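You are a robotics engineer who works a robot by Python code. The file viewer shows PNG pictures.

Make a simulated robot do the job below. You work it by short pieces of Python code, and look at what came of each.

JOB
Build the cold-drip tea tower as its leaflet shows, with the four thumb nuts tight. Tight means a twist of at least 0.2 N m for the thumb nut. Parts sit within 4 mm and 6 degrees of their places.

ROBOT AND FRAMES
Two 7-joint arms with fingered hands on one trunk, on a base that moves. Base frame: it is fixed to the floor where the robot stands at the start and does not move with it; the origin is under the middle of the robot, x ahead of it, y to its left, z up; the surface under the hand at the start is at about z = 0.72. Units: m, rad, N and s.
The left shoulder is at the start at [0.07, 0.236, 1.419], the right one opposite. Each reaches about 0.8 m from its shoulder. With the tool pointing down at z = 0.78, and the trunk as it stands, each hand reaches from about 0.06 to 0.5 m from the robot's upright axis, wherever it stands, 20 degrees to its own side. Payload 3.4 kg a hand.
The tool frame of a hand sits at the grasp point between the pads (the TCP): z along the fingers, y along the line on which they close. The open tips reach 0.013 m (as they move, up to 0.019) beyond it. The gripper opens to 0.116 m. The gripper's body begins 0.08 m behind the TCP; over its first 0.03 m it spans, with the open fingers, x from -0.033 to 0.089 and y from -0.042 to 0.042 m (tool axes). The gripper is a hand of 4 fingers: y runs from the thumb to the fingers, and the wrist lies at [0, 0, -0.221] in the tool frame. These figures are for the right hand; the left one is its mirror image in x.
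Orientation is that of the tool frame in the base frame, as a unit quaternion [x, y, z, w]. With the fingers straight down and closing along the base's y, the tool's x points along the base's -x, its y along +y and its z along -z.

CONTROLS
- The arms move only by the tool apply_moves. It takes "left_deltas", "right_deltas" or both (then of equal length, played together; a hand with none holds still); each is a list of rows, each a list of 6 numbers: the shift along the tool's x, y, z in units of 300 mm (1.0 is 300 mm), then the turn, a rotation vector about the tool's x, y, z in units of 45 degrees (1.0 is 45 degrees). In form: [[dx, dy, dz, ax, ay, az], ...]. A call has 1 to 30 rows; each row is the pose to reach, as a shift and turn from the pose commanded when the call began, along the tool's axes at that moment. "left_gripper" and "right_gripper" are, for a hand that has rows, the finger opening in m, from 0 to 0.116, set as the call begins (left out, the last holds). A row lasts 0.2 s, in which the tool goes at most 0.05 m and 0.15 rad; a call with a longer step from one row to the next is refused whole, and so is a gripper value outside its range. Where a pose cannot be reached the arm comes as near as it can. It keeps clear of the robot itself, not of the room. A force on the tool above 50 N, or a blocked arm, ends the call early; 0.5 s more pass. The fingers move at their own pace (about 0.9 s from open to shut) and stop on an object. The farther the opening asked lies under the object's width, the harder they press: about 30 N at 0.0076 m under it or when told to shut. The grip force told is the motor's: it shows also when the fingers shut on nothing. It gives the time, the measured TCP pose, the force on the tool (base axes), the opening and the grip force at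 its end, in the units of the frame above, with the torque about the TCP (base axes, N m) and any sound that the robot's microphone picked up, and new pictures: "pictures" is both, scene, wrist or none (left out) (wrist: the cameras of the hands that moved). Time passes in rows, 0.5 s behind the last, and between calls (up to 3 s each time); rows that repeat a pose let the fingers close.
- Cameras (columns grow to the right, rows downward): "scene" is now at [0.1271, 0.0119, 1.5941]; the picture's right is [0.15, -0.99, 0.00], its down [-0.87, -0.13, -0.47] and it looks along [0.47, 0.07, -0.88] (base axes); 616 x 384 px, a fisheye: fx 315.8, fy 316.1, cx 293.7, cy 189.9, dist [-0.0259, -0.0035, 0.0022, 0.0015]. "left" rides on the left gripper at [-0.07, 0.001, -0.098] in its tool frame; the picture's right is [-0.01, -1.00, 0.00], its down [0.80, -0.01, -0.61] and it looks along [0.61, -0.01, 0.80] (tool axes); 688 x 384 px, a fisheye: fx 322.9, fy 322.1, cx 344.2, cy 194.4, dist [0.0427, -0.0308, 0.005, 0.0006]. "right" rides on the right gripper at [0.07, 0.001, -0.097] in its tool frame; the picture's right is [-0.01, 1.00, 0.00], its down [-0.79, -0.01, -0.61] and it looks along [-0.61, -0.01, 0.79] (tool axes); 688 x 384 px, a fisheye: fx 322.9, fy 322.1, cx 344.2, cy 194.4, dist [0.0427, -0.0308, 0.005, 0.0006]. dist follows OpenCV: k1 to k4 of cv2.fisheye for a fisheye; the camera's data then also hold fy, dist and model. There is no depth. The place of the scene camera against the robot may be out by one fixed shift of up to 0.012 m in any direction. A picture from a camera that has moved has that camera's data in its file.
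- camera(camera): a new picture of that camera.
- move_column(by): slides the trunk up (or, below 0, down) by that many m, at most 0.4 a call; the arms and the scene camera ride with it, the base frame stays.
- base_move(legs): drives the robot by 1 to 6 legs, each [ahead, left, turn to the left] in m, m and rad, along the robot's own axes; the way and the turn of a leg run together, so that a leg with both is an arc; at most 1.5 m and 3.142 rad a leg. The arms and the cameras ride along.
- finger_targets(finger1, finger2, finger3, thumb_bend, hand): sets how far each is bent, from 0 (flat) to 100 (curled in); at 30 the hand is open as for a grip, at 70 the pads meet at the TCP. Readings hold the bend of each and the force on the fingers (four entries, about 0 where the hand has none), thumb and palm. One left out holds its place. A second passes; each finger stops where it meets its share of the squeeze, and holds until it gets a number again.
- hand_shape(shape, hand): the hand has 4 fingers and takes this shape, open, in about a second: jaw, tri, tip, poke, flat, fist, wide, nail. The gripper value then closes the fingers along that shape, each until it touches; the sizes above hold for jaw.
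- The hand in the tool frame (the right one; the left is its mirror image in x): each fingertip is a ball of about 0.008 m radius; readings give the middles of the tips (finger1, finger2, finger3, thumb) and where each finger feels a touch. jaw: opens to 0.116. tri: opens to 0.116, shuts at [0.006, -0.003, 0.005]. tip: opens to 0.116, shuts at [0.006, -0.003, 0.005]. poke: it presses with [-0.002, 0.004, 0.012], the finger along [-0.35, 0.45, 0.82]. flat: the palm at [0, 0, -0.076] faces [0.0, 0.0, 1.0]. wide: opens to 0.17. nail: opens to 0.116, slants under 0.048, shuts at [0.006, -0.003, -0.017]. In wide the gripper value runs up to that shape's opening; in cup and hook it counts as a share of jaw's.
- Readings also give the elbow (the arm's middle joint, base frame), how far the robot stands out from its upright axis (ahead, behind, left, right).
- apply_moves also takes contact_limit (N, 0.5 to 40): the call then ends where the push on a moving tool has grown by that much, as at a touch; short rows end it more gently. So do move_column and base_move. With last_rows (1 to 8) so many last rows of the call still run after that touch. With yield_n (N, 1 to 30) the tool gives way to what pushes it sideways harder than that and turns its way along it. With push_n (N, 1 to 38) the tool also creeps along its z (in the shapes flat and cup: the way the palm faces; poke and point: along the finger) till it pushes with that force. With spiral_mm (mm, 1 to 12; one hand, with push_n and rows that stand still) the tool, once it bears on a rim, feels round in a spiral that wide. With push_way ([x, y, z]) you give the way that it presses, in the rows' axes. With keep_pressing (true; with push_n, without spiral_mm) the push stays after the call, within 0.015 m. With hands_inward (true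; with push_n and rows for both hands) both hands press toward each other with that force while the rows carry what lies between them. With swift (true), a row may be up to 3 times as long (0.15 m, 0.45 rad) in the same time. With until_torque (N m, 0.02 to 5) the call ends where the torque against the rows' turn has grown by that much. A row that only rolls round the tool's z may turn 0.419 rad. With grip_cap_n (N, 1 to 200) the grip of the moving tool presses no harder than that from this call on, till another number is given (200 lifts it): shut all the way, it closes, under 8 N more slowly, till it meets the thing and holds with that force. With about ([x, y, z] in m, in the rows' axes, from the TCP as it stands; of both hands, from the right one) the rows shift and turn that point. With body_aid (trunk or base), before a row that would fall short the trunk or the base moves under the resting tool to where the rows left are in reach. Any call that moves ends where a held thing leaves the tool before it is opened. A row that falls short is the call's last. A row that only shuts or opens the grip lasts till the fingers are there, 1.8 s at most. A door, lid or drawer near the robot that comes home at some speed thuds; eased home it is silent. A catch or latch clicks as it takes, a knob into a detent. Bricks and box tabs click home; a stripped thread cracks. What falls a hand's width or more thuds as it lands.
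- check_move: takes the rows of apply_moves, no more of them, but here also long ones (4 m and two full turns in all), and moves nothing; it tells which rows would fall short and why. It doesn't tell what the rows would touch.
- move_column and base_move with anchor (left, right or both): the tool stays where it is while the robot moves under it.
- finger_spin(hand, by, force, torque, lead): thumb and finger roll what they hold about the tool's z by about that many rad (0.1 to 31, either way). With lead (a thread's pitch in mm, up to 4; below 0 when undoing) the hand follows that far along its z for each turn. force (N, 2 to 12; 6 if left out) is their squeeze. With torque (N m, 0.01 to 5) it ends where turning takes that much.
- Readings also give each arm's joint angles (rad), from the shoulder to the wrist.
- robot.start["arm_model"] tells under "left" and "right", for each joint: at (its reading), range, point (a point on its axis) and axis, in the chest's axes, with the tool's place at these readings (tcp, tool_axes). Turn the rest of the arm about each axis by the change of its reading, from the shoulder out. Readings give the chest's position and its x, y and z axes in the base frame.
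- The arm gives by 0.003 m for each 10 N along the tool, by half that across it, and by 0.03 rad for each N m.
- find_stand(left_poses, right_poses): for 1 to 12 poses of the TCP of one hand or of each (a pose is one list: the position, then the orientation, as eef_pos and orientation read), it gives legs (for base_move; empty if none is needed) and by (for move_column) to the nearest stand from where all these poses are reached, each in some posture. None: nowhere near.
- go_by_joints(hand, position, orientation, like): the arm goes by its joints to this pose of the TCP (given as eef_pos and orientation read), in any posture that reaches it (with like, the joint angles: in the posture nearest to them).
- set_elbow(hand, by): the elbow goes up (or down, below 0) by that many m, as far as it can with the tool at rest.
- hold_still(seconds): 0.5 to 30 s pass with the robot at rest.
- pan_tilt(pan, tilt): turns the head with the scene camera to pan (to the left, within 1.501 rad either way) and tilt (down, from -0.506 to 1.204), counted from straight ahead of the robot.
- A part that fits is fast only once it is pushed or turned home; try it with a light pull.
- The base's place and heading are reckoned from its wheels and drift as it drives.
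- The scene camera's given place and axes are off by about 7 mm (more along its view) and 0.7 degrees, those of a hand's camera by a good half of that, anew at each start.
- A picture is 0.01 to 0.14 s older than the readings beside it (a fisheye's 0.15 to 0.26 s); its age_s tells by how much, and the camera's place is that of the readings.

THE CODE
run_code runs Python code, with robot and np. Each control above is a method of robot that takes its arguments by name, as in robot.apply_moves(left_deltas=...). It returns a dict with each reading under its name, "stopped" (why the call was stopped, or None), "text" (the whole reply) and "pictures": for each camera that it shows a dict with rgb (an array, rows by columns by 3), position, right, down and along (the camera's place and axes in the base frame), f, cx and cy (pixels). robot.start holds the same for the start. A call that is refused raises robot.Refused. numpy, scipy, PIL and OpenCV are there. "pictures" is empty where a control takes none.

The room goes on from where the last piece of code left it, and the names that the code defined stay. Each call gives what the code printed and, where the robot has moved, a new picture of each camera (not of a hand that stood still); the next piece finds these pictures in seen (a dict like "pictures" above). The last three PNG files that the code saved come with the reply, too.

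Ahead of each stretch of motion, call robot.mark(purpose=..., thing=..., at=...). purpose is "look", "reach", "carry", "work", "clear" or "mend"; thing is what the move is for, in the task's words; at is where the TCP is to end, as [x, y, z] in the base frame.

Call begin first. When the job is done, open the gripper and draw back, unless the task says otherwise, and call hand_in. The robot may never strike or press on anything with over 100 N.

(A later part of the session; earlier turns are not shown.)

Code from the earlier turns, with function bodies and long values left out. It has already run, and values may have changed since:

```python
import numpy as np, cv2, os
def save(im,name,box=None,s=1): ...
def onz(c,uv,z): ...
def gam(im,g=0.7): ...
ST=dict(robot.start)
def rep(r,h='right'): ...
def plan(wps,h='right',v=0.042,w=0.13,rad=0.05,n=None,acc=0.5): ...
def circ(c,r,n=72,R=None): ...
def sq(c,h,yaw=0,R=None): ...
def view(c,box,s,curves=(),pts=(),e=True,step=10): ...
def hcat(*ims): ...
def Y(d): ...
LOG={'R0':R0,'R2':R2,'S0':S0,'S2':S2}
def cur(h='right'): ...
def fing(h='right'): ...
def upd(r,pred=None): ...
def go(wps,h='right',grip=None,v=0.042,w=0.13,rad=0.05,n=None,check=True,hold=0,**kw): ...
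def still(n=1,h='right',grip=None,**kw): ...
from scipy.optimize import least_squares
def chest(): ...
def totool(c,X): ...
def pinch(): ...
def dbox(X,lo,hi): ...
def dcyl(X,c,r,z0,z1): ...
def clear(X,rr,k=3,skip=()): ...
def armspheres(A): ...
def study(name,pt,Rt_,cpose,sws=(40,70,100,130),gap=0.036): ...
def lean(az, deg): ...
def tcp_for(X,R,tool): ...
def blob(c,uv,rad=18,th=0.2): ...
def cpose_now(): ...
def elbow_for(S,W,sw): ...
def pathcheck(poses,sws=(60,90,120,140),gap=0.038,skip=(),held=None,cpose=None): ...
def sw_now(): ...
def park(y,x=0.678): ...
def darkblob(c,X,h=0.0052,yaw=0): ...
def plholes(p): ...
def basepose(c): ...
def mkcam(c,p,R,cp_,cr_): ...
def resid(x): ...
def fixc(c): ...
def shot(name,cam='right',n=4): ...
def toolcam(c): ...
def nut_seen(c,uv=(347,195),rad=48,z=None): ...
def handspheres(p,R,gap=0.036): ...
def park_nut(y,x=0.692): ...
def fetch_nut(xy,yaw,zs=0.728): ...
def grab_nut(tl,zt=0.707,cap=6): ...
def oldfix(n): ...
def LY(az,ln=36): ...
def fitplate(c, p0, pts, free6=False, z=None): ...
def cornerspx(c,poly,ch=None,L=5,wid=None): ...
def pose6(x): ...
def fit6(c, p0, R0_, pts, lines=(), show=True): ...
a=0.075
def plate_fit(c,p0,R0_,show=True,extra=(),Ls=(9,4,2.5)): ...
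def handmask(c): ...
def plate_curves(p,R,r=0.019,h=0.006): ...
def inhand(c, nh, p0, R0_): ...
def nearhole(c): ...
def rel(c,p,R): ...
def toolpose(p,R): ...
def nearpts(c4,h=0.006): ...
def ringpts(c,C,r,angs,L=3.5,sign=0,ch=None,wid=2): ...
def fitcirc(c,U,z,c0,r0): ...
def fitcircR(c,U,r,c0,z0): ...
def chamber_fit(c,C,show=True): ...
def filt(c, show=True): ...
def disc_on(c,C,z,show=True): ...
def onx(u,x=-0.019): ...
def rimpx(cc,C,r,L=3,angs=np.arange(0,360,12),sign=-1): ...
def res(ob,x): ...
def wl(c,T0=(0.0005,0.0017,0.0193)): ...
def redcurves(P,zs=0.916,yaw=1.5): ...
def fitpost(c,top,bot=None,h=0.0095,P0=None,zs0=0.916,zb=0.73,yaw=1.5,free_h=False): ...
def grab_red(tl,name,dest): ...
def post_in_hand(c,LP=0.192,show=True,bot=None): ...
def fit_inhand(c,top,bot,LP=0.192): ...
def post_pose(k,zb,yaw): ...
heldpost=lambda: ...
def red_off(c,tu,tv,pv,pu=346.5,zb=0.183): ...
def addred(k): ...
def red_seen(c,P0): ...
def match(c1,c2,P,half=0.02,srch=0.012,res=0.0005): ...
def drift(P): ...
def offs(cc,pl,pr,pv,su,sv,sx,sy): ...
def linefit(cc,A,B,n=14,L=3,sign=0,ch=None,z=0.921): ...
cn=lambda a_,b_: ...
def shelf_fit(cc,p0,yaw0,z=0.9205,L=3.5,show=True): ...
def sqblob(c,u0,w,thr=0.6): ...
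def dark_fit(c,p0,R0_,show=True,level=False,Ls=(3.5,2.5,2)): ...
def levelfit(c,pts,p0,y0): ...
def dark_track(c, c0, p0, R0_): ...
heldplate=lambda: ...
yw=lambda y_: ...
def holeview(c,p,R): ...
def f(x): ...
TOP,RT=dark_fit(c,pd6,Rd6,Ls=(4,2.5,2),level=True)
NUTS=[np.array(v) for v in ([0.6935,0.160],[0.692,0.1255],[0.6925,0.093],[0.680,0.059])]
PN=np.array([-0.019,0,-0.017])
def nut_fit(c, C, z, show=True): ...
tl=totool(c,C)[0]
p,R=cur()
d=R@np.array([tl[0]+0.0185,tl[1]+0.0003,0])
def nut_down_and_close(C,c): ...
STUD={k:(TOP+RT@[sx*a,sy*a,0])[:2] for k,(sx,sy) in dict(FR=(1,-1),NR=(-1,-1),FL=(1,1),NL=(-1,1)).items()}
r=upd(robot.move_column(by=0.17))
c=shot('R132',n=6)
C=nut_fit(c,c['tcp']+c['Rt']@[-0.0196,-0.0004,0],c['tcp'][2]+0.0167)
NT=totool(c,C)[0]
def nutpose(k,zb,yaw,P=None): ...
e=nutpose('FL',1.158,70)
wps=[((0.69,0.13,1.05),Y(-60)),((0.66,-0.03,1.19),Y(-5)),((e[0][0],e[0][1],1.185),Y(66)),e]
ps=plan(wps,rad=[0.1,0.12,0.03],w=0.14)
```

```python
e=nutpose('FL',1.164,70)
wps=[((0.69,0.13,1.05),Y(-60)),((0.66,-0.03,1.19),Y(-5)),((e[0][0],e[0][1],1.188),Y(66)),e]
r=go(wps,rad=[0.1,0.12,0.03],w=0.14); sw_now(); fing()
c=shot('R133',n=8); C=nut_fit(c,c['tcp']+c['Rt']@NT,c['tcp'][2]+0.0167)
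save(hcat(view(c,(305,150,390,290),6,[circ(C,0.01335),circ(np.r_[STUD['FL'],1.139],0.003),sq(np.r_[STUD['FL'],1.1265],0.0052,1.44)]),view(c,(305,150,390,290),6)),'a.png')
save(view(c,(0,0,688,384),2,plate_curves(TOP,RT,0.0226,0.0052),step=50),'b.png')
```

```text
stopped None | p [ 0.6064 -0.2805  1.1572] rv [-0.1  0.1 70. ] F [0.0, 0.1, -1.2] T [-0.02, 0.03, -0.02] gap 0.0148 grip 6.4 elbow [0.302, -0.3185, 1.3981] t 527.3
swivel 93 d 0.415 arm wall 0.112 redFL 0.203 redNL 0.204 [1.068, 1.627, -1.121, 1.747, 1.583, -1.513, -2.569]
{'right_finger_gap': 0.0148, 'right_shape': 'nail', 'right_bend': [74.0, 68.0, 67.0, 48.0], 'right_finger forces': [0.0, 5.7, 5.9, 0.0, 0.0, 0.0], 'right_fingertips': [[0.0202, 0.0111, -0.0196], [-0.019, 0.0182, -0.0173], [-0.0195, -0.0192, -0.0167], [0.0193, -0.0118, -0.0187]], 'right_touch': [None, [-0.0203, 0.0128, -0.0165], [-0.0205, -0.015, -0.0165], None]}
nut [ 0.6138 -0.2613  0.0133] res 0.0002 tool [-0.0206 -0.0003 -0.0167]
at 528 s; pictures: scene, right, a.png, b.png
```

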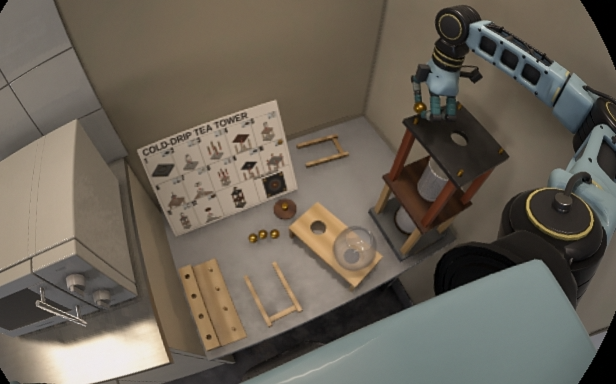

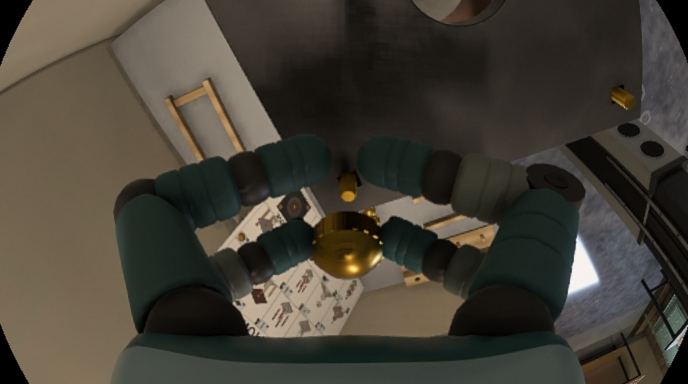

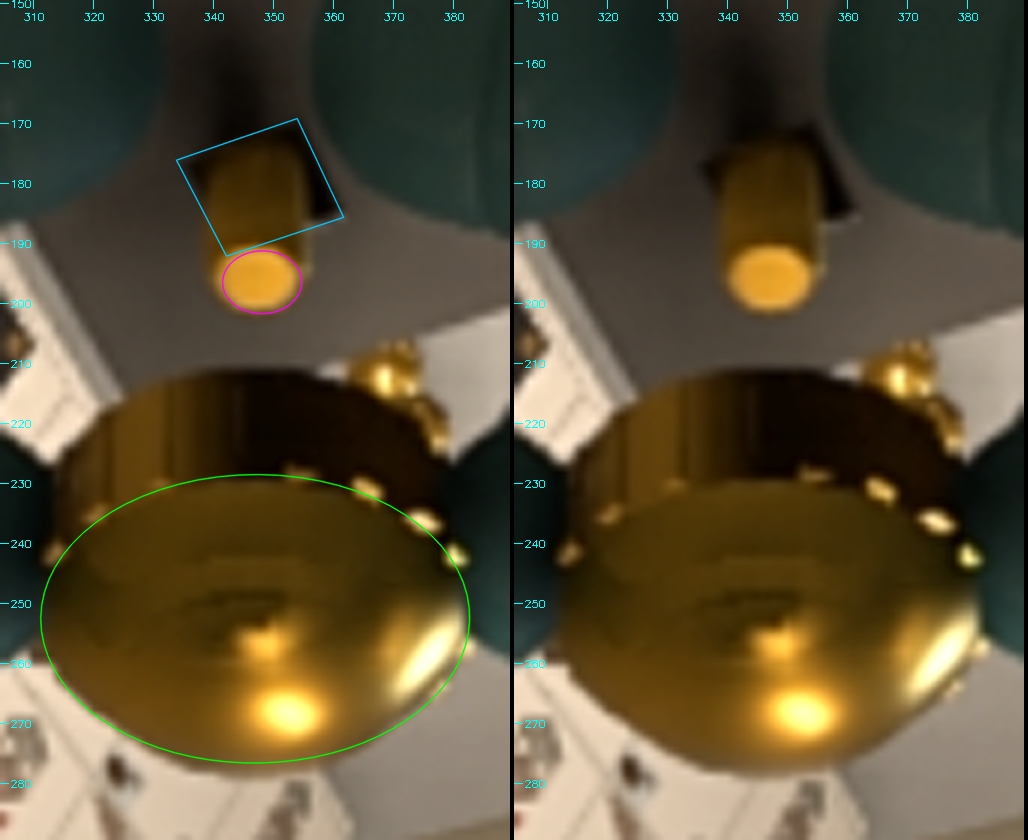

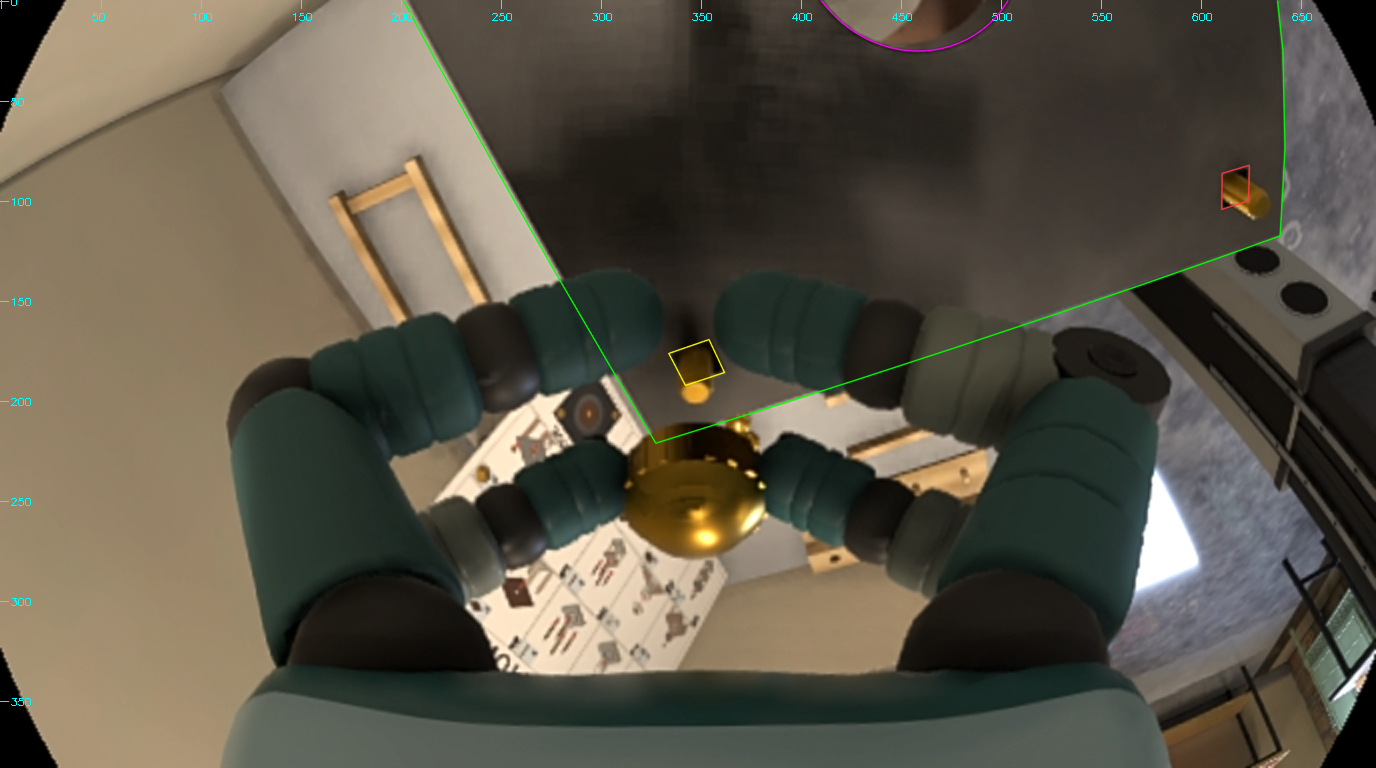

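```python
S_=onz(c,[(347.2,195.9)],1.139)[0]; d=S_-C; print(S_,d); STUD['FL']=S_[:2]
p,R=cur(); z0=p[2]
r=go([(p+[d[0],d[1],-0.012],R),(p+[d[0],d[1],-0.037],R)],v=0.004,rad=0.002,contact_limit=2,check=False); fing()
c=shot('R134',n=4); C=nut_fit(c,c['tcp']+c['Rt']@NT,c['tcp'][2]+0.0167); print('nut bottom',C[2]-0.01)
save(view(c,(270,150,430,300),5,[circ(C,0.01335),circ(C-[0,0,0.01],0.01335)]),'a.png')
cs=shot('S134','scene',n=4); save(view(cs,(390,80,460,140),10),'b.png')
```

```text
[ 0.6132 -0.2621  1.139 ] [-0.0006 -0.0008 -0.0349]
stopped stopped in row 11 (right hand): the force on the tool changed by as much as was asked; the commanded pose now lies on the row's line, as far along as the tool got | p [ 0.6068 -0.2807  1.1287] rv [-0.1  0.1 70.1] F [-0.7, 0.2, 1.2] T [0.01, -0.02, -0.02] gap 0.015 grip 5.5 elbow [0.3059, -0.318, 1.394] t 532.6
{'right_finger_gap': 0.015, 'right_shape': 'nail', 'right_bend': [74.0, 68.0, 68.0, 48.0], 'right_finger forces': [0.1, 7.3, 6.9, 0.1, 0.1, 0.0], 'right_fingertips': [[0.0202, 0.0111, -0.0196], [-0.019, 0.0182, -0.0173], [-0.0195, -0.0192, -0.0167], [0.0193, -0.0118, -0.0187]], 'right_touch': [None, [-0.0208, 0.0125, -0.0166], [-0.0202, -0.0137, -0.0163], None]}
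nut [ 0.6147 -0.2605  0.0136] res 0.0002 tool [-0.0217 -0.0005 -0.0168]
nut bottom 1.1354346800567914
at 535 s; pictures: scene, right, a.png, b.png
```

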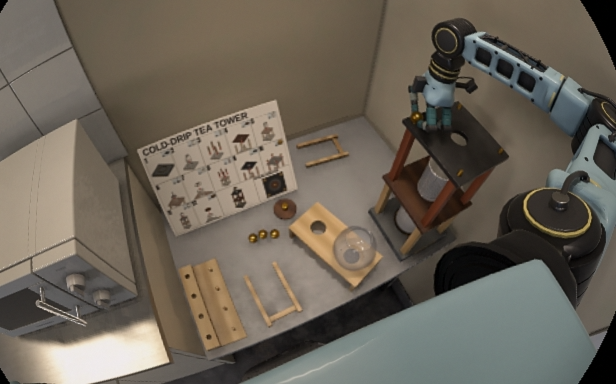

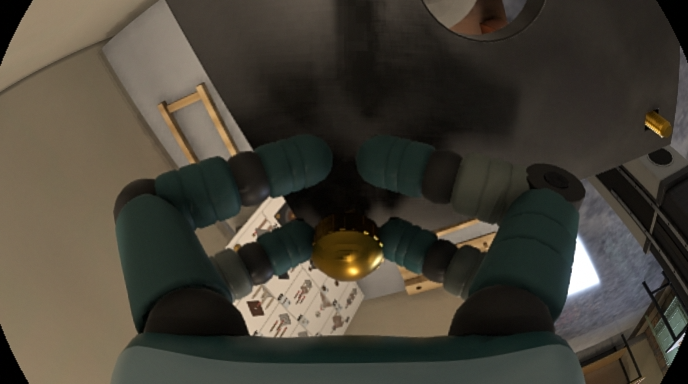

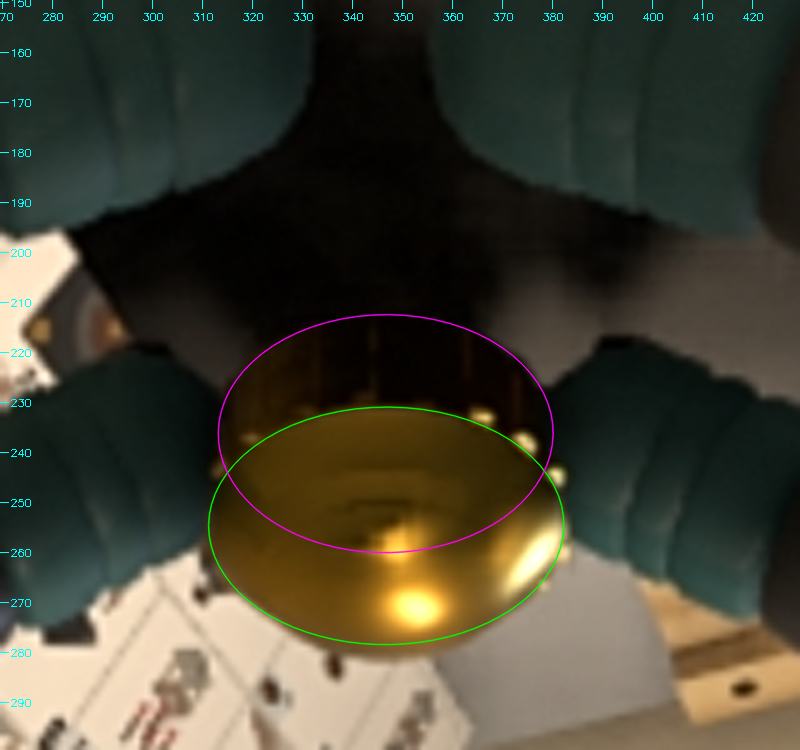

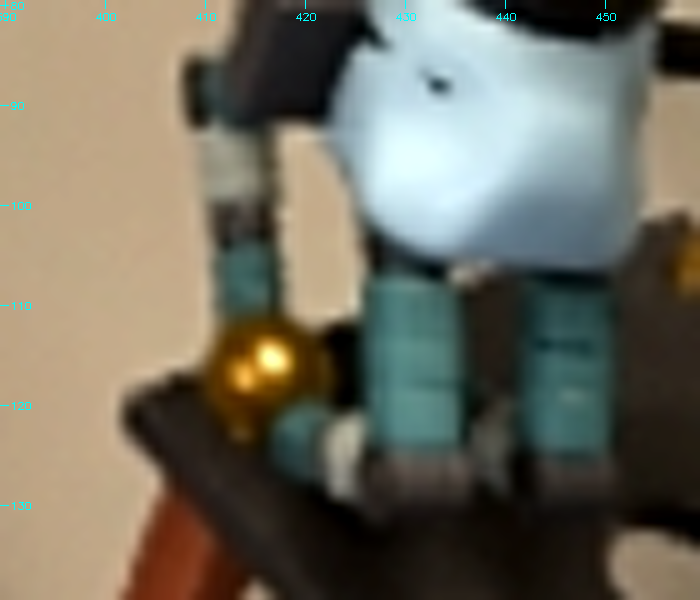

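```python
def turn(deg,ab,step=0.148,dz=0.0,grip=None,**kw):
    # clockwise from above for deg>0, about the vertical line through the tool point ab
    th=np.radians(deg); n=int(np.ceil(abs(th)/step))+1
    st=np.ones(n); st[0]=0.5; st[-1]=0.5; cum=np.cumsum(st)/st.sum()
    rows=[[0,0,float(dz*f_/0.3),0,0,float(deg*f_/45)] for f_ in cum]
    if grip is not None: kw['right_gripper']=grip
    r=upd(robot.apply_moves(right_deltas=rows,about=[float(v) for v in ab],**kw)); p,R=cur()
    print('turn',deg,'->',(r['stopped'] or '')[:110],'| axis',(p+R@np.array(ab)).round(4),'yaw %.0f'%np.degrees(np.arctan2(R[1,1],R[0,1])-np.pi/2),'q7',ST['right_joint angles'][6],'F',ST['right_wrist_force'],'T',ST['right_ft_torque'],'ff',ST['right_finger forces'][:3],'t',ST['clock'],ST.get('sound',''))
    return r
robot.mark(purpose='work',thing='thumb nut 1',at=[float(v) for v in cur()[0]])
AB=[-0.0212,-0.0004,0]; print(cur()[0]+cur()[1]@AB)
r=turn(245,AB,push_n=2,until_torque=0.12); print(r['text'][-900:])
c=shot('R135',n=4); C=nut_fit(c,c['tcp']+c['Rt']@[-0.0212,-0.0004,0],c['tcp'][2]+0.0167)
save(view(c,(270,150,430,300),5,[circ(C,0.01335),circ(C-[0,0,0.01],0.01335)]),'a.png')
```

```text
[ 0.6144 -0.2609  1.1287]
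turn 245 ->  | axis [ 0.6141 -0.2615  1.1277] yaw -175 q7 1.747 F [0.6, 0.1, 1.6] T [-0.02, 0.07, 0.04] ff [0.1, 6.8, 6.2] t 541.4 
0.0]
right_wrist_force: [0.6, 0.1, 1.6]
right_ft_torque: [-0.02, 0.07, 0.04]
right_finger_gap: 0.0149
right_grip_force: 6.1
right_shape: nail
right_bend: [74.0, 68.0, 68.0, 48.0]
right_finger forces: [0.1, 6.8, 6.2, 0.0, 0.0, 0.0]
right_fingertips: [[0.0202, 0.0111, -0.0196], [-0.019, 0.0182, -0.0173], [-0.0195, -0.0192, -0.0167], [0.0193, -0.0118, -0.0187]]
right_touch: [-, [-0.0196, 0.0128, -0.0175], [-0.0196, -0.013, -0.017], -]
right_joint angles: [0.918, 1.482, -0.998, 1.663, 1.51, -1.501, 1.747]
right_elbow: [0.3343, -0.3134, 1.3747]
right joints allow a turn about the tool's z of: [1.222, -4.712]
trunk travel left (down, up): [-0.897, 0.043]
robot x, y, heading: [0.1676, 0.1811, 0.093]
stands out: [0.518, 0.263, 0.509, 0.563]
chest position: [0.1708, 0.1811, 1.3915]
chest axes: [[0.9953, 0.0965, -0.0012], [-0.0965, 0.9953, 0.0001], [0.0012, 0.0, 1.0]]
head pan, tilt: [-0.501, 1.0]
nut [ 0.6124 -0.2615  0.0137] res 0.0001 tool [-0.0229 -0.0005 -0.0166]
at 542 s; pictures: scene, right, a.png
```

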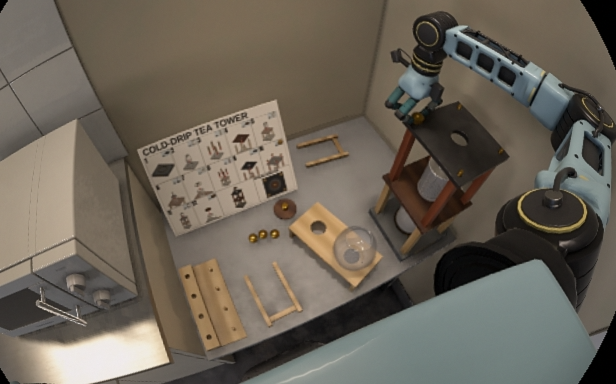

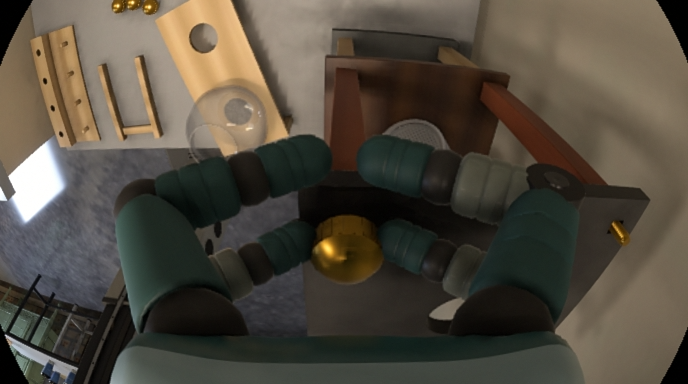

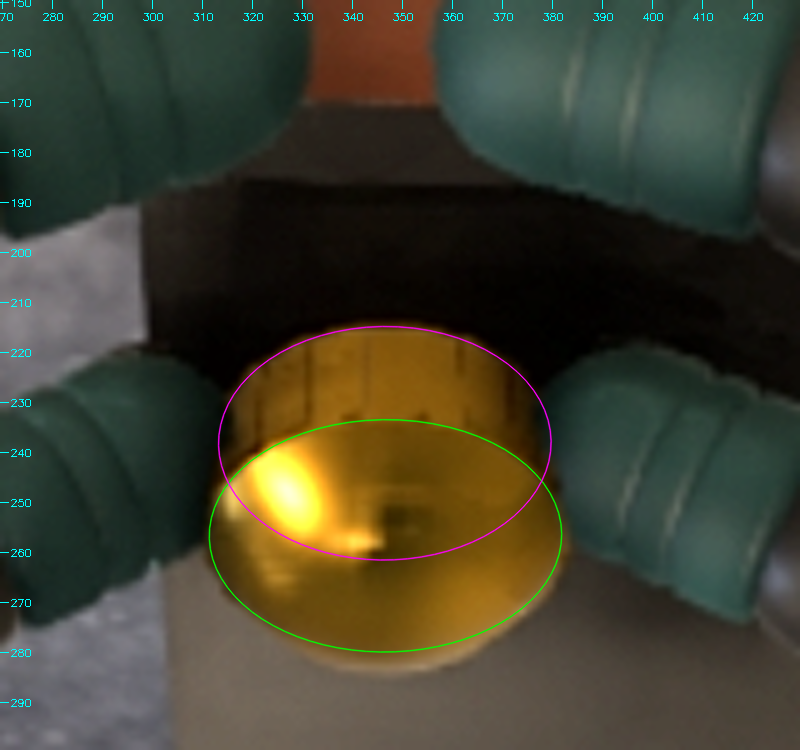

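```python
print({k:(v if k not in('pictures','text') else '...') for k,v in ST.items()} if isinstance(ST,dict) else ST)
c=robot.camera(camera='right')
s=robot.camera(camera='scene')
from PIL import Image
Image.fromarray(c['pictures']['right']['rgb']).resize((1376,768),Image.LANCZOS).save('a.png')
Image.fromarray(s['pictures']['scene']['rgb']).resize((1232,768),Image.LANCZOS).save('b.png')
print(c['text'])
```

```text
{'stopped': None, 'text': '...', 'clock': 541.4, 'left_eef_pos': [0.336, 0.6198, 1.1109], 'left_orientation': [-0.048, 0.999, 0.0, -0.001], 'left_wrist_force': [0.9, 0.5, 0.4], 'left_ft_torque': [0.0, -0.01, 0.05], 'left_finger_gap': 0.1161, 'left_grip_force': 0.0, 'left_shape': 'jaw', 'left_bend': [30.0, 30.0, 30.0, 30.0], 'left_finger forces': [0.0, 0.1, 0.0, 0.1, 0.1, 0.1], 'left_fingertips': [[-0.0189, 0.0659, 0.0049], [0.0191, 0.0656, 0.0046], [0.0192, -0.0662, 0.0051], [-0.0186, -0.0665, 0.0057]], 'left_joint angles': [0.363, 2.407, -1.086, 2.505, -1.405, 0.661, -1.328], 'left_elbow': [0.1433, 0.6197, 1.5712], 'right_eef_pos': [0.636, -0.2602, 1.128], 'right_orientation': [0.999, 0.044, -0.002, 0.0], 'right_wrist_force': [0.6, 0.1, 1.6], 'right_ft_torque': [-0.02, 0.07, 0.04], 'right_finger_gap': 0.0149, 'right_grip_force': 6.1, 'right_shape': 'nail', 'right_bend': [74.0, 68.0, 68.0, 48.0], 'right_finger forces': [0.1, 6.8, 6.2, 0.0, 0.0, 0.0], 'right_fingertips': [[0.0202, 0.0111, -0.0196], [-0.019, 0.0182, -0.0173], [-0.0195, -0.0192, -0.0167], [0.0193, -0.0118, -0.0187]], 'right_joint angles': [0.918, 1.482, -0.998, 1.663, 1.51, -1.501, 1.747], 'right_elbow': [0.3343, -0.3134, 1.3747], 'trunk travel left (down, up)': [-0.897, 0.043], 'robot x, y, heading': [0.1676, 0.1811, 0.093], 'stands out': [0.518, 0.263, 0.509, 0.563], 'chest position': [0.1708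, 0.1811, 1.3915], 'chest axes': [[0.9953, 0.0965, -0.0012], [-0.0965, 0.9953, 0.0001], [0.0012, 0.0, 1.0]], 'head pan, tilt': [-0.501, 1.0], 'pictures': '...', 'arm_model': {'left': {'at': [0.51121, 1.06692, -0.56112, 1.39452, -2.00102, 1.50325, -1.47096], 'range': [[-1.15192, 2.96706], [-0.40143, 2.56563], [-2.56563, 2.56563], [0.03491, 2.51327], [-2.86234, 2.86234], [-2.00713, 2.00713], [-3.00197, 3.00197]], 'point': [[0.0669, 0.1686, 0.0003], [0.0669, 0.2355, 0.0003], [0.0863, 0.3074, -0.0341], [0.1594, 0.4677, -0.1143], [0.2577, 0.4841, -0.1325], [0.4626, 0.4636, -0.1457], [0.4628, 0.4636, -0.2007]], 'axis': [[0.0, -1.0, -0.0004], [0.8711, -0.0002, 0.4911], [-0.2371, -0.8759, 0.4202], [-0.0994, -0.4084, -0.9074], [-0.993, 0.0993, 0.0641], [0.0995, 0.995, 0.0008], [-0.0035, -0.0005, 1.0]], 'slides': [False, False, False, False, False, False, False], 'tcp': [0.4634, 0.4637, -0.3671], 'tool_axes': [[-1.0, -0.0002, -0.0035], [-0.0002, 1.0, 0.0005], [0.0035, 0.0005, -1.0]]}, 'right': {'at': [0.21852, 0.79936, -0.32533, 1.78425, 0.8306, -1.69698, -1.18822], 'range': [[-1.15192, 2.96706], [-0.40143, 2.56563], [-2.56563, 2.56563], [0.03491, 2.51327], [-2.86234, 2.86234], [-2.00713, 2.00713], [-3.00197, 3.00197]], 'point': [[0.0669, -0.1697, 0.0002], [0.0669, -0.2366, 0.0001], [0.0794, -0.2954, -0.0557], [0.1366, -0.4263, -0.1864], [0.2361, -0.4091, -0.1931], [0.4261, -0.3328, -0.1666], [0.4262, -0.3328, -0.2216]], 'axis': [[0.0, -1.0, -0.0004], [-0.9757, 0.0001, -0.219], [0.1527, -0.7166, -0.6805], [0.163, -0.6609, 0.7326], [0.9203, 0.3695, 0.1286], [0.3726, -0.928, 0.0006], [0.0027, 0.0005, -1.0]], 'slides': [False, False, False, False, False, False, False], 'tcp': [0.4267, -0.3327, -0.388], 'tool_axes': [[-1.0, 0.0008, -0.0027], [0.0008, 1.0, 0.0005], [0.0027, 0.0005, -1.0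]]}}, "left joints allow a turn about the tool's z of": [1.571, -4.363], "right joints allow a turn about the tool's z of": [1.222, -4.712], 'left_mean force': [-0.05, 0.09, 0.03], 'right_mean force': [-0.08, -0.05, -0.45], 'right_touch': [None, [-0.0196, 0.0128, -0.0175], [-0.0196, -0.013, -0.017], None], 'stopped in row 5 (right hand)': "the force on the tool changed by as much as was asked; the commanded pose now lies on the row's line, as far along as the tool got", 'stopped in row 12 (right hand)': "the force on the tool changed by as much as was asked; the commanded pose now lies on the row's line, as far along as the tool got", 'stopped in row 13 (right hand)': "the force on the tool changed by as much as was asked; the commanded pose now lies on the row's line, as far along as the tool got", 'stopped in row 14 (right hand)': "the force on the tool changed by as much as was asked; the commanded pose now lies on the row's line, as far along as the tool got", 'stopped in row 6 (right hand)': "the force on the tool changed by as much as was asked; the commanded pose now lies on the row's line, as far along as the tool got", 'stopped in row 7 (right hand)': "the force on the tool changed by as much as was asked; the commanded pose now lies on the row's line, as far along as the tool got", 'stopped in row 8 (right hand)': "the force on the tool changed by as much as was asked; the commanded pose now lies on the row's line, as far along as the tool got", 'stopped in row 9 (right hand)': "the force on the tool changed by as much as was asked; the commanded pose now lies on the row's line, as far along as the tool got", 'stopped in row 16 (right hand)': "the force on the tool changed by as much as was asked; the commanded pose now lies on the row's line, as far along as the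 tool got", 'stopped in row 10 (right hand)': "the force on the tool changed by as much as was asked; the commanded pose now lies on the row's line, as far along as the tool got", 'stopped in row 4 (right hand)': 'the held thing left the tool; the commanded pose is now the measured one', 'stopped in row 15 (right hand)': "the force on the tool changed by as much as was asked; the commanded pose now lies on the row's line, as far along as the tool got", 'stopped in row 11 (right hand)': "the force on the tool changed by as much as was asked; the commanded pose now lies on the row's line, as far along as the tool got"}
taken
at 544 s; pictures: a.png, b.png
```

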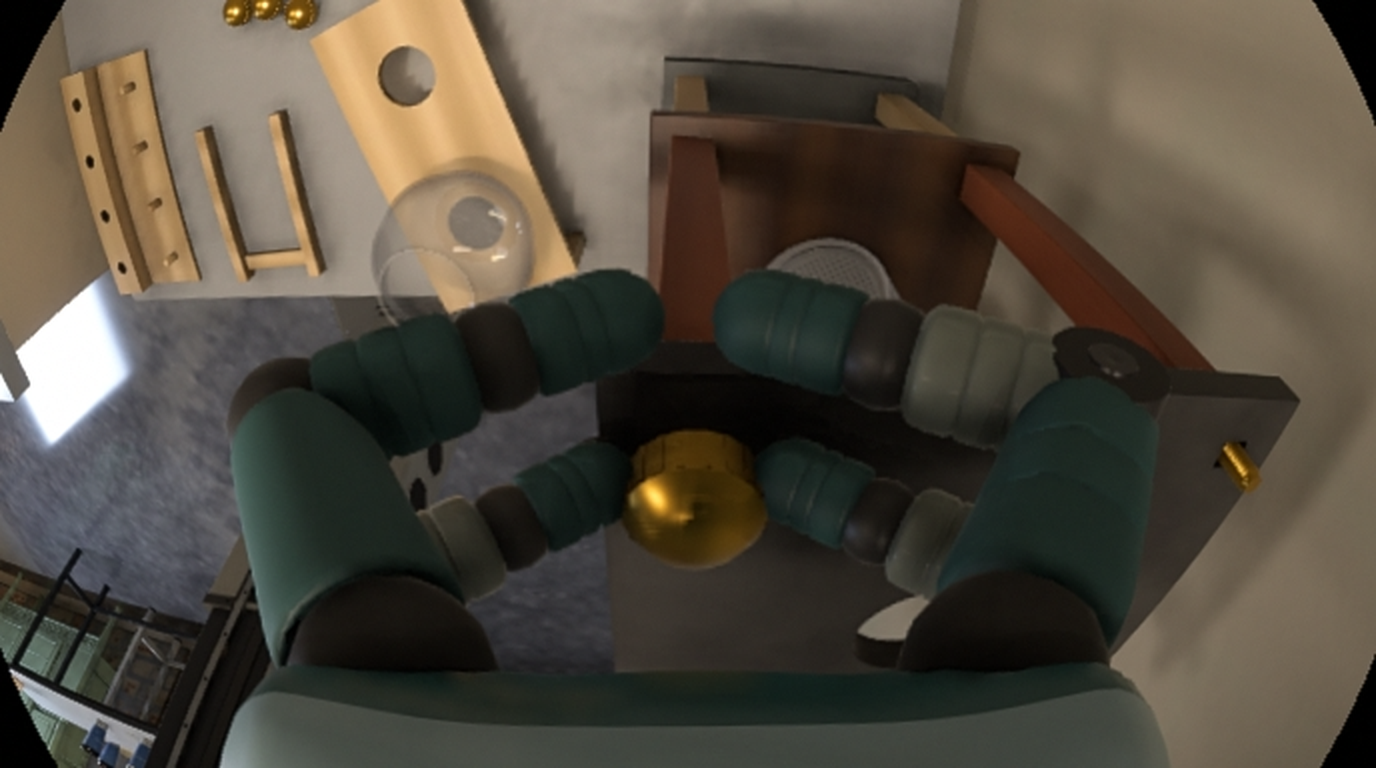

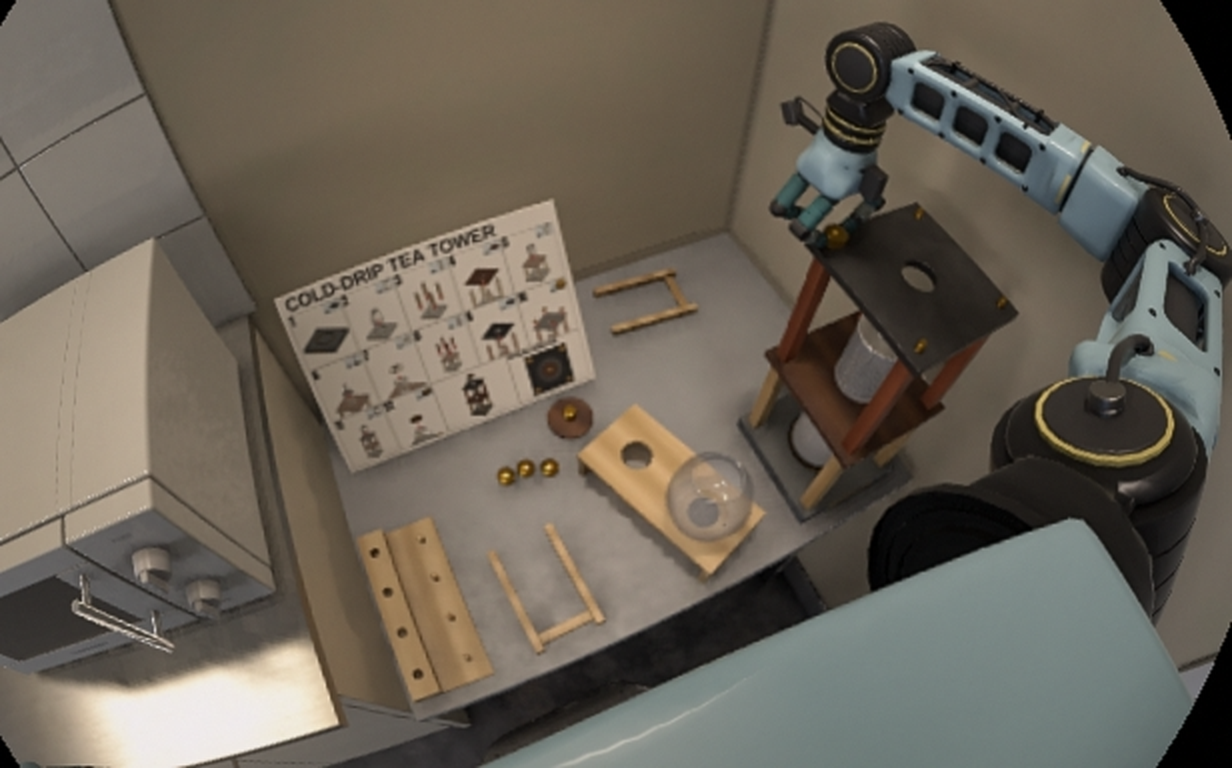

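```python
p0,R0=cur()
robot.mark(purpose='work',thing='thumb nut',at=[float(v) for v in p0])
r=upd(robot.finger_spin(hand='right',by=0.2,force=6))
print(r['text'][:2500])
p1,R1=cur()
print('dp tool',(R0.T@(p1-p0)).round(4))
from scipy.spatial.transform import Rotation as Rot
print('drot',Rot.from_matrix(R0.T@R1).as_rotvec().round(3))
```

```text
clock: 553.7
left_eef_pos: [0.3358, 0.6195, 1.111]
left_orientation: [-0.048, 0.999, 0.0, -0.001]
left_wrist_force: [-0.3, 0.2, -0.5]
left_mean force: [-0.05, -0.14, -0.05]
left_ft_torque: [0.0, -0.01, -0.02]
left_finger_gap: 0.1161
left_grip_force: 0.0
left_shape: jaw
left_bend: [30.0, 30.0, 30.0, 30.0]
left_finger forces: [0.1, 0.0, 0.0, 0.0, 0.0, 0.0]
left_fingertips: [[-0.0189, 0.0659, 0.0049], [0.0191, 0.0656, 0.0046], [0.0192, -0.0662, 0.0051], [-0.0186, -0.0665, 0.0057]]
left_joint angles: [0.363, 2.409, -1.086, 2.506, -1.407, 0.661, -1.328]
left_elbow: [0.1433, 0.6197, 1.5712]
right_eef_pos: [0.6363, -0.2601, 1.1284]
right_orientation: [0.999, 0.045, -0.001, 0.0]
right_wrist_force: [0.6, -0.7, 0.2]
right_mean force: [0.3, -0.23, 0.17]
right_ft_torque: [0.0, 0.01, 0.0]
right_finger_gap: 0.0144
right_grip_force: 5.7
right_shape: nail
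right_bend: [74.0, 68.0, 68.0, 48.0]
right_finger forces: [0.0, 6.4, 6.0, 0.0, 0.0, 0.0]
right_fingertips: [[0.0202, 0.0111, -0.0196], [-0.019, 0.0182, -0.0173], [-0.0195, -0.0192, -0.0167], [0.0193, -0.0118, -0.0187]]
right_touch: [-, [-0.0197, 0.0128, -0.017], [-0.0199, -0.0129, -0.0168], -]
right_joint angles: [0.918, 1.482, -0.997, 1.665, 1.51, -1.501, 1.747]
right_elbow: [0.3343, -0.3134, 1.3747]
trunk travel left (down, up): [-0.897, 0.043]
robot x, y, heading: [0.1676, 0.1811, 0.093]
stands out: [0.518, 0.263, 0.509, 0.563]
chest position: [0.1709, 0.1808, 1.3915]
chest axes: [[0.9953, 0.0965, -0.0012], [-0.0965, 0.9953, 0.0004], [0.0013, -0.0002, 1.0]]
head pan, tilt: [-0.501, 1.0]
fingers rolled: 0.0
strokes: 0
stopped: the jaws are shut, and hold nothing
dp tool [ 0.0004 -0.     -0.0004]
drot [-0.     0.002 -0.001]
at 554 s; pictures: scene
```

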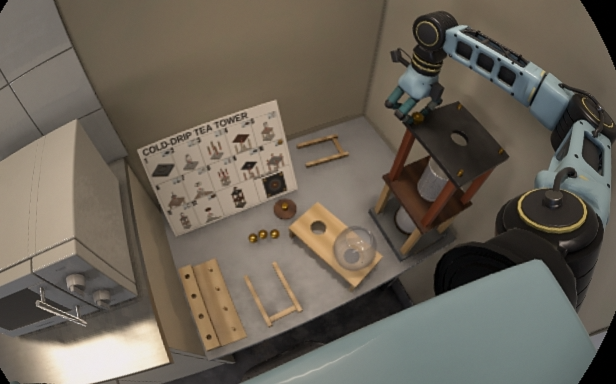

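```python
c=shot('n1a',n=6)
p,R=cur(); print(p, TOP, STUD, NT)
for z in (1.141,1.1425,1.144,1.1455,1.147,1.1485):
    print(z,end=' '); C=nut_fit(c,np.r_[(p+R@np.array([-0.022-(1.1444-z)*1.1,0,0]))[:2],z],z)
```

```text
[ 0.6356 -0.2599  1.128 ] [ 0.5398 -0.3384  1.1265] {'FR': array([ 0.6167, -0.4115]), 'NR': array([ 0.4667, -0.4153]), 'FL': array([ 0.6132, -0.2621]), 'NL': array([ 0.463 , -0.2653])} [-0.0197 -0.0003 -0.0167]
1.141 nut [ 0.6091 -0.2618  0.0142] res 0.0001 tool [-0.0266 -0.0006 -0.013 ]
1.1425 nut [ 0.6107 -0.2616  0.014 ] res 0.0002 tool [-0.025  -0.0005 -0.0145]
1.144 nut [ 0.6123 -0.2615  0.0137] res 0.0002 tool [-0.0234 -0.0005 -0.016 ]
1.1455 nut [ 0.6138 -0.2614  0.0134] res 0.0001 tool [-0.0218 -0.0005 -0.0175]
1.147 nut [ 0.6154 -0.2613  0.0132] res 0.0001 tool [-0.0203 -0.0005 -0.019 ]
1.1485 nut [ 0.617  -0.2612  0.0131] res 0.0001 tool [-0.0186 -0.0004 -0.0205]
at 556 s; pictures: none, as the robot has not moved
```

```python
def yaw_of(R): return np.degrees(np.arctan2(R[1,1],R[0,1])-np.pi/2)
def roll(rad,shift=None,nshift=0,pre=0,post=0,step=0.41,grip=None,quiet=False,**kw):
    # rad>0: clockwise from above. shift (base frame) is spread over the first nshift rows
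    p,R=cur(); sh=np.zeros(3) if shift is None else R.T@np.array(shift,float)
    sg=np.sign(rad); th=abs(rad); rows=[[0.]*6 for _ in range(pre)]; a=0
    for i in range(nshift):
        a=min(th,a+0.13); rows.append(list(sh*(i+1)/nshift/0.3)+[0,0,sg*a/(np.pi/4)])
    rest=th-a
    if rest>1e-4:
        n=1
        while True:
            st=np.ones(n); 
            if n>2: st[-1]=0.55; st[0]=0.7 if nshift else 0.55
            if st.sum()*step>=rest: break
            n+=1
        for f_ in np.cumsum(st)/st.sum(): rows.append(list(sh/0.3)+[0,0,sg*(a+rest*f_)/(np.pi/4)])
    rows+=[rows[-1]]*post
    rows=[[float(v) for v in r_] for r_ in rows]
    if grip is not None: kw['right_gripper']=grip
    r=upd(robot.apply_moves(right_deltas=rows,**kw)); p,R=cur()
    if not quiet: print('roll %.2f'%rad,(r['stopped'] or '')[:120],'| p',p.round(4),'yaw %.0f'%yaw_of(R),'q7',ST['right_joint angles'][6],'F',ST['right_wrist_force'],'T',ST['right_ft_torque'],'ff',ST['right_finger forces'][:4],'t',ST['clock'],r.get('sound',''))
    return r
AX=np.array([0.6136,-0.2615])
p,R=cur(); tgt=np.r_[AX,1.1225]
robot.mark(purpose='work',thing='thumb nut',at=[float(v) for v in tgt])
r=roll(-4.5,shift=tgt-p,nshift=3,pre=2,grip=0.036)
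c=shot('n1b',n=6); fing()
for z in (1.1425,1.144,1.1455,1.147):
    print(z,end=' '); C=nut_fit(c,np.r_[AX,z],z)
save(view(c,(200,100,490,330),4,[circ(np.r_[AX,1.1455],0.0134)]),'a.png')
```

```text
roll -4.50  | p [ 0.6117 -0.255   1.1248] yaw 83 q7 -2.721 F [-0.3, 8.2, 3.1] T [-0.15, 0.06, -0.24] ff [8.0, 0.1, 0.1, 0.1] t 560.6 
{'right_finger_gap': 0.0317, 'right_shape': 'nail', 'right_bend': [62.0, 64.0, 64.0, 48.0], 'right_finger forces': [8.0, 0.1, 0.1, 0.1, 0.5, 0.0], 'right_fingertips': [[0.0191, 0.025, -0.0174], [-0.0192, 0.0224, -0.0179], [-0.0193, -0.0228, -0.0188], [0.019, -0.0227, -0.0184]], 'right_touch': [[0.023, 0.0227, -0.0078], None, None, [0.0175, -0.0224, -0.0087]]}
1.1425 nut [ 0.6139 -0.2619  0.0134] res 0.0005 tool [ 0.0067 -0.0031 -0.0177]
1.144 nut [ 0.6134 -0.2623  0.0135] res 0.0006 tool [ 0.0071 -0.0027 -0.0192]
1.1455 nut [ 0.6138 -0.2618  0.0137] res 0.0005 tool [ 0.0066 -0.003  -0.0207]
1.147 nut [ 0.6131 -0.2619  0.0137] res 0.0004 tool [ 0.0068 -0.0024 -0.0222]
at 561 s; pictures: scene, right, left, a.png
```

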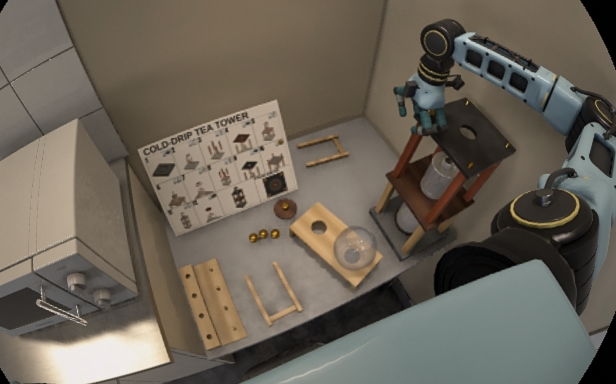

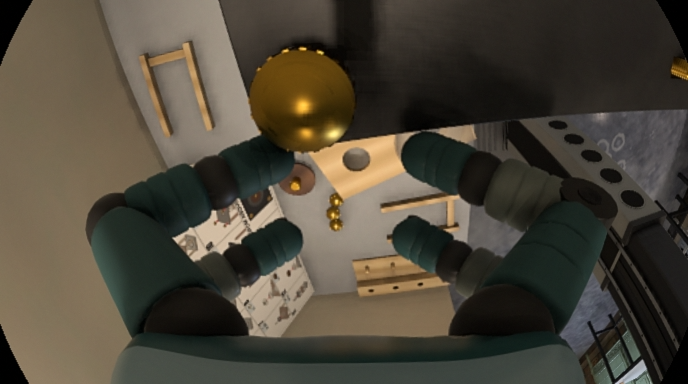

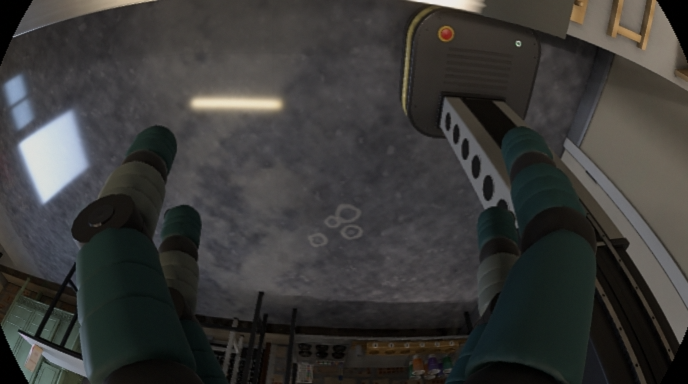

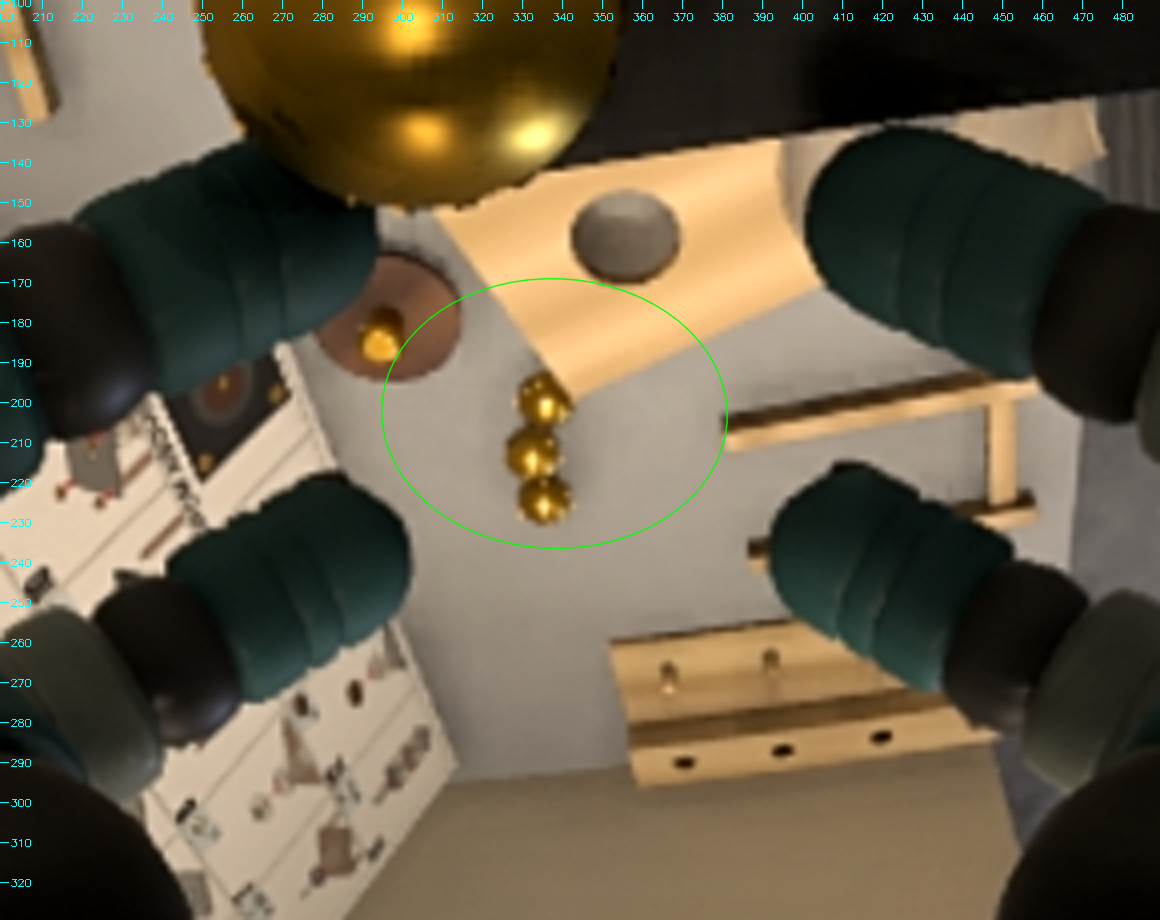

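```python
s=shot('m1s','scene',n=6)
print(ST['right_joint angles'],ST['right_elbow'],ST['chest position'],ST['robot x, y, heading'],ST.get('right_mean force'))
print(r['text'][-900:])
print([k for k in LOG.keys()][-25:])
save(view(s,(340,20,560,290),4.5,[]),'a.png')
c=LOG['n1b']
Image.fromarray(gam(c['rgb'])).resize((1376,768),Image.LANCZOS).save('b.png')
```

```text
[0.771, 1.574, -0.911, 1.765, 1.543, -1.431, -2.721] [0.3139, -0.3117, 1.3855] [0.1701, 0.184, 1.3892] [0.1677, 0.1811, 0.095] [0.3, -0.23, 0.17]
0]
right_wrist_force: [-0.3, 8.2, 3.1]
right_ft_torque: [-0.15, 0.06, -0.24]
right_finger_gap: 0.0317
right_grip_force: 2.7
right_shape: nail
right_bend: [62.0, 64.0, 64.0, 48.0]
right_finger forces: [8.0, 0.1, 0.1, 0.1, 0.5, 0.0]
right_fingertips: [[0.0191, 0.025, -0.0174], [-0.0192, 0.0224, -0.0179], [-0.0193, -0.0228, -0.0188], [0.019, -0.0227, -0.0184]]
right_touch: [[0.023, 0.0227, -0.0078], -, -, [0.0175, -0.0224, -0.0087]]
right_joint angles: [0.771, 1.574, -0.911, 1.765, 1.543, -1.431, -2.721]
right_elbow: [0.3139, -0.3117, 1.3855]
right joints allow a turn about the tool's z of: [5.76, -0.175]
trunk travel left (down, up): [-0.897, 0.043]
robot x, y, heading: [0.1677, 0.1811, 0.095]
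stands out: [0.477, 0.263, 0.513, 0.573]
chest position: [0.1701, 0.184, 1.3892]
chest axes: [[0.9953, 0.097, 0.0005], [-0.097, 0.9953, -0.0023], [-0.0007, 0.0022, 1.0]]
head pan, tilt: [-0.501, 1.0]
['R120', 'R121', 'R122', 'R123', 'R124', 'R125', 'S125', 'R126', 'S126', 'R127', 'S127', 'R128', 'L128', 'S128', 'R129', 'R130', 'R131', 'R132', 'R133', 'R134', 'S134', 'R135', 'n1a', 'n1b', 'm1s']
at 561 s; pictures: a.png, b.png
```

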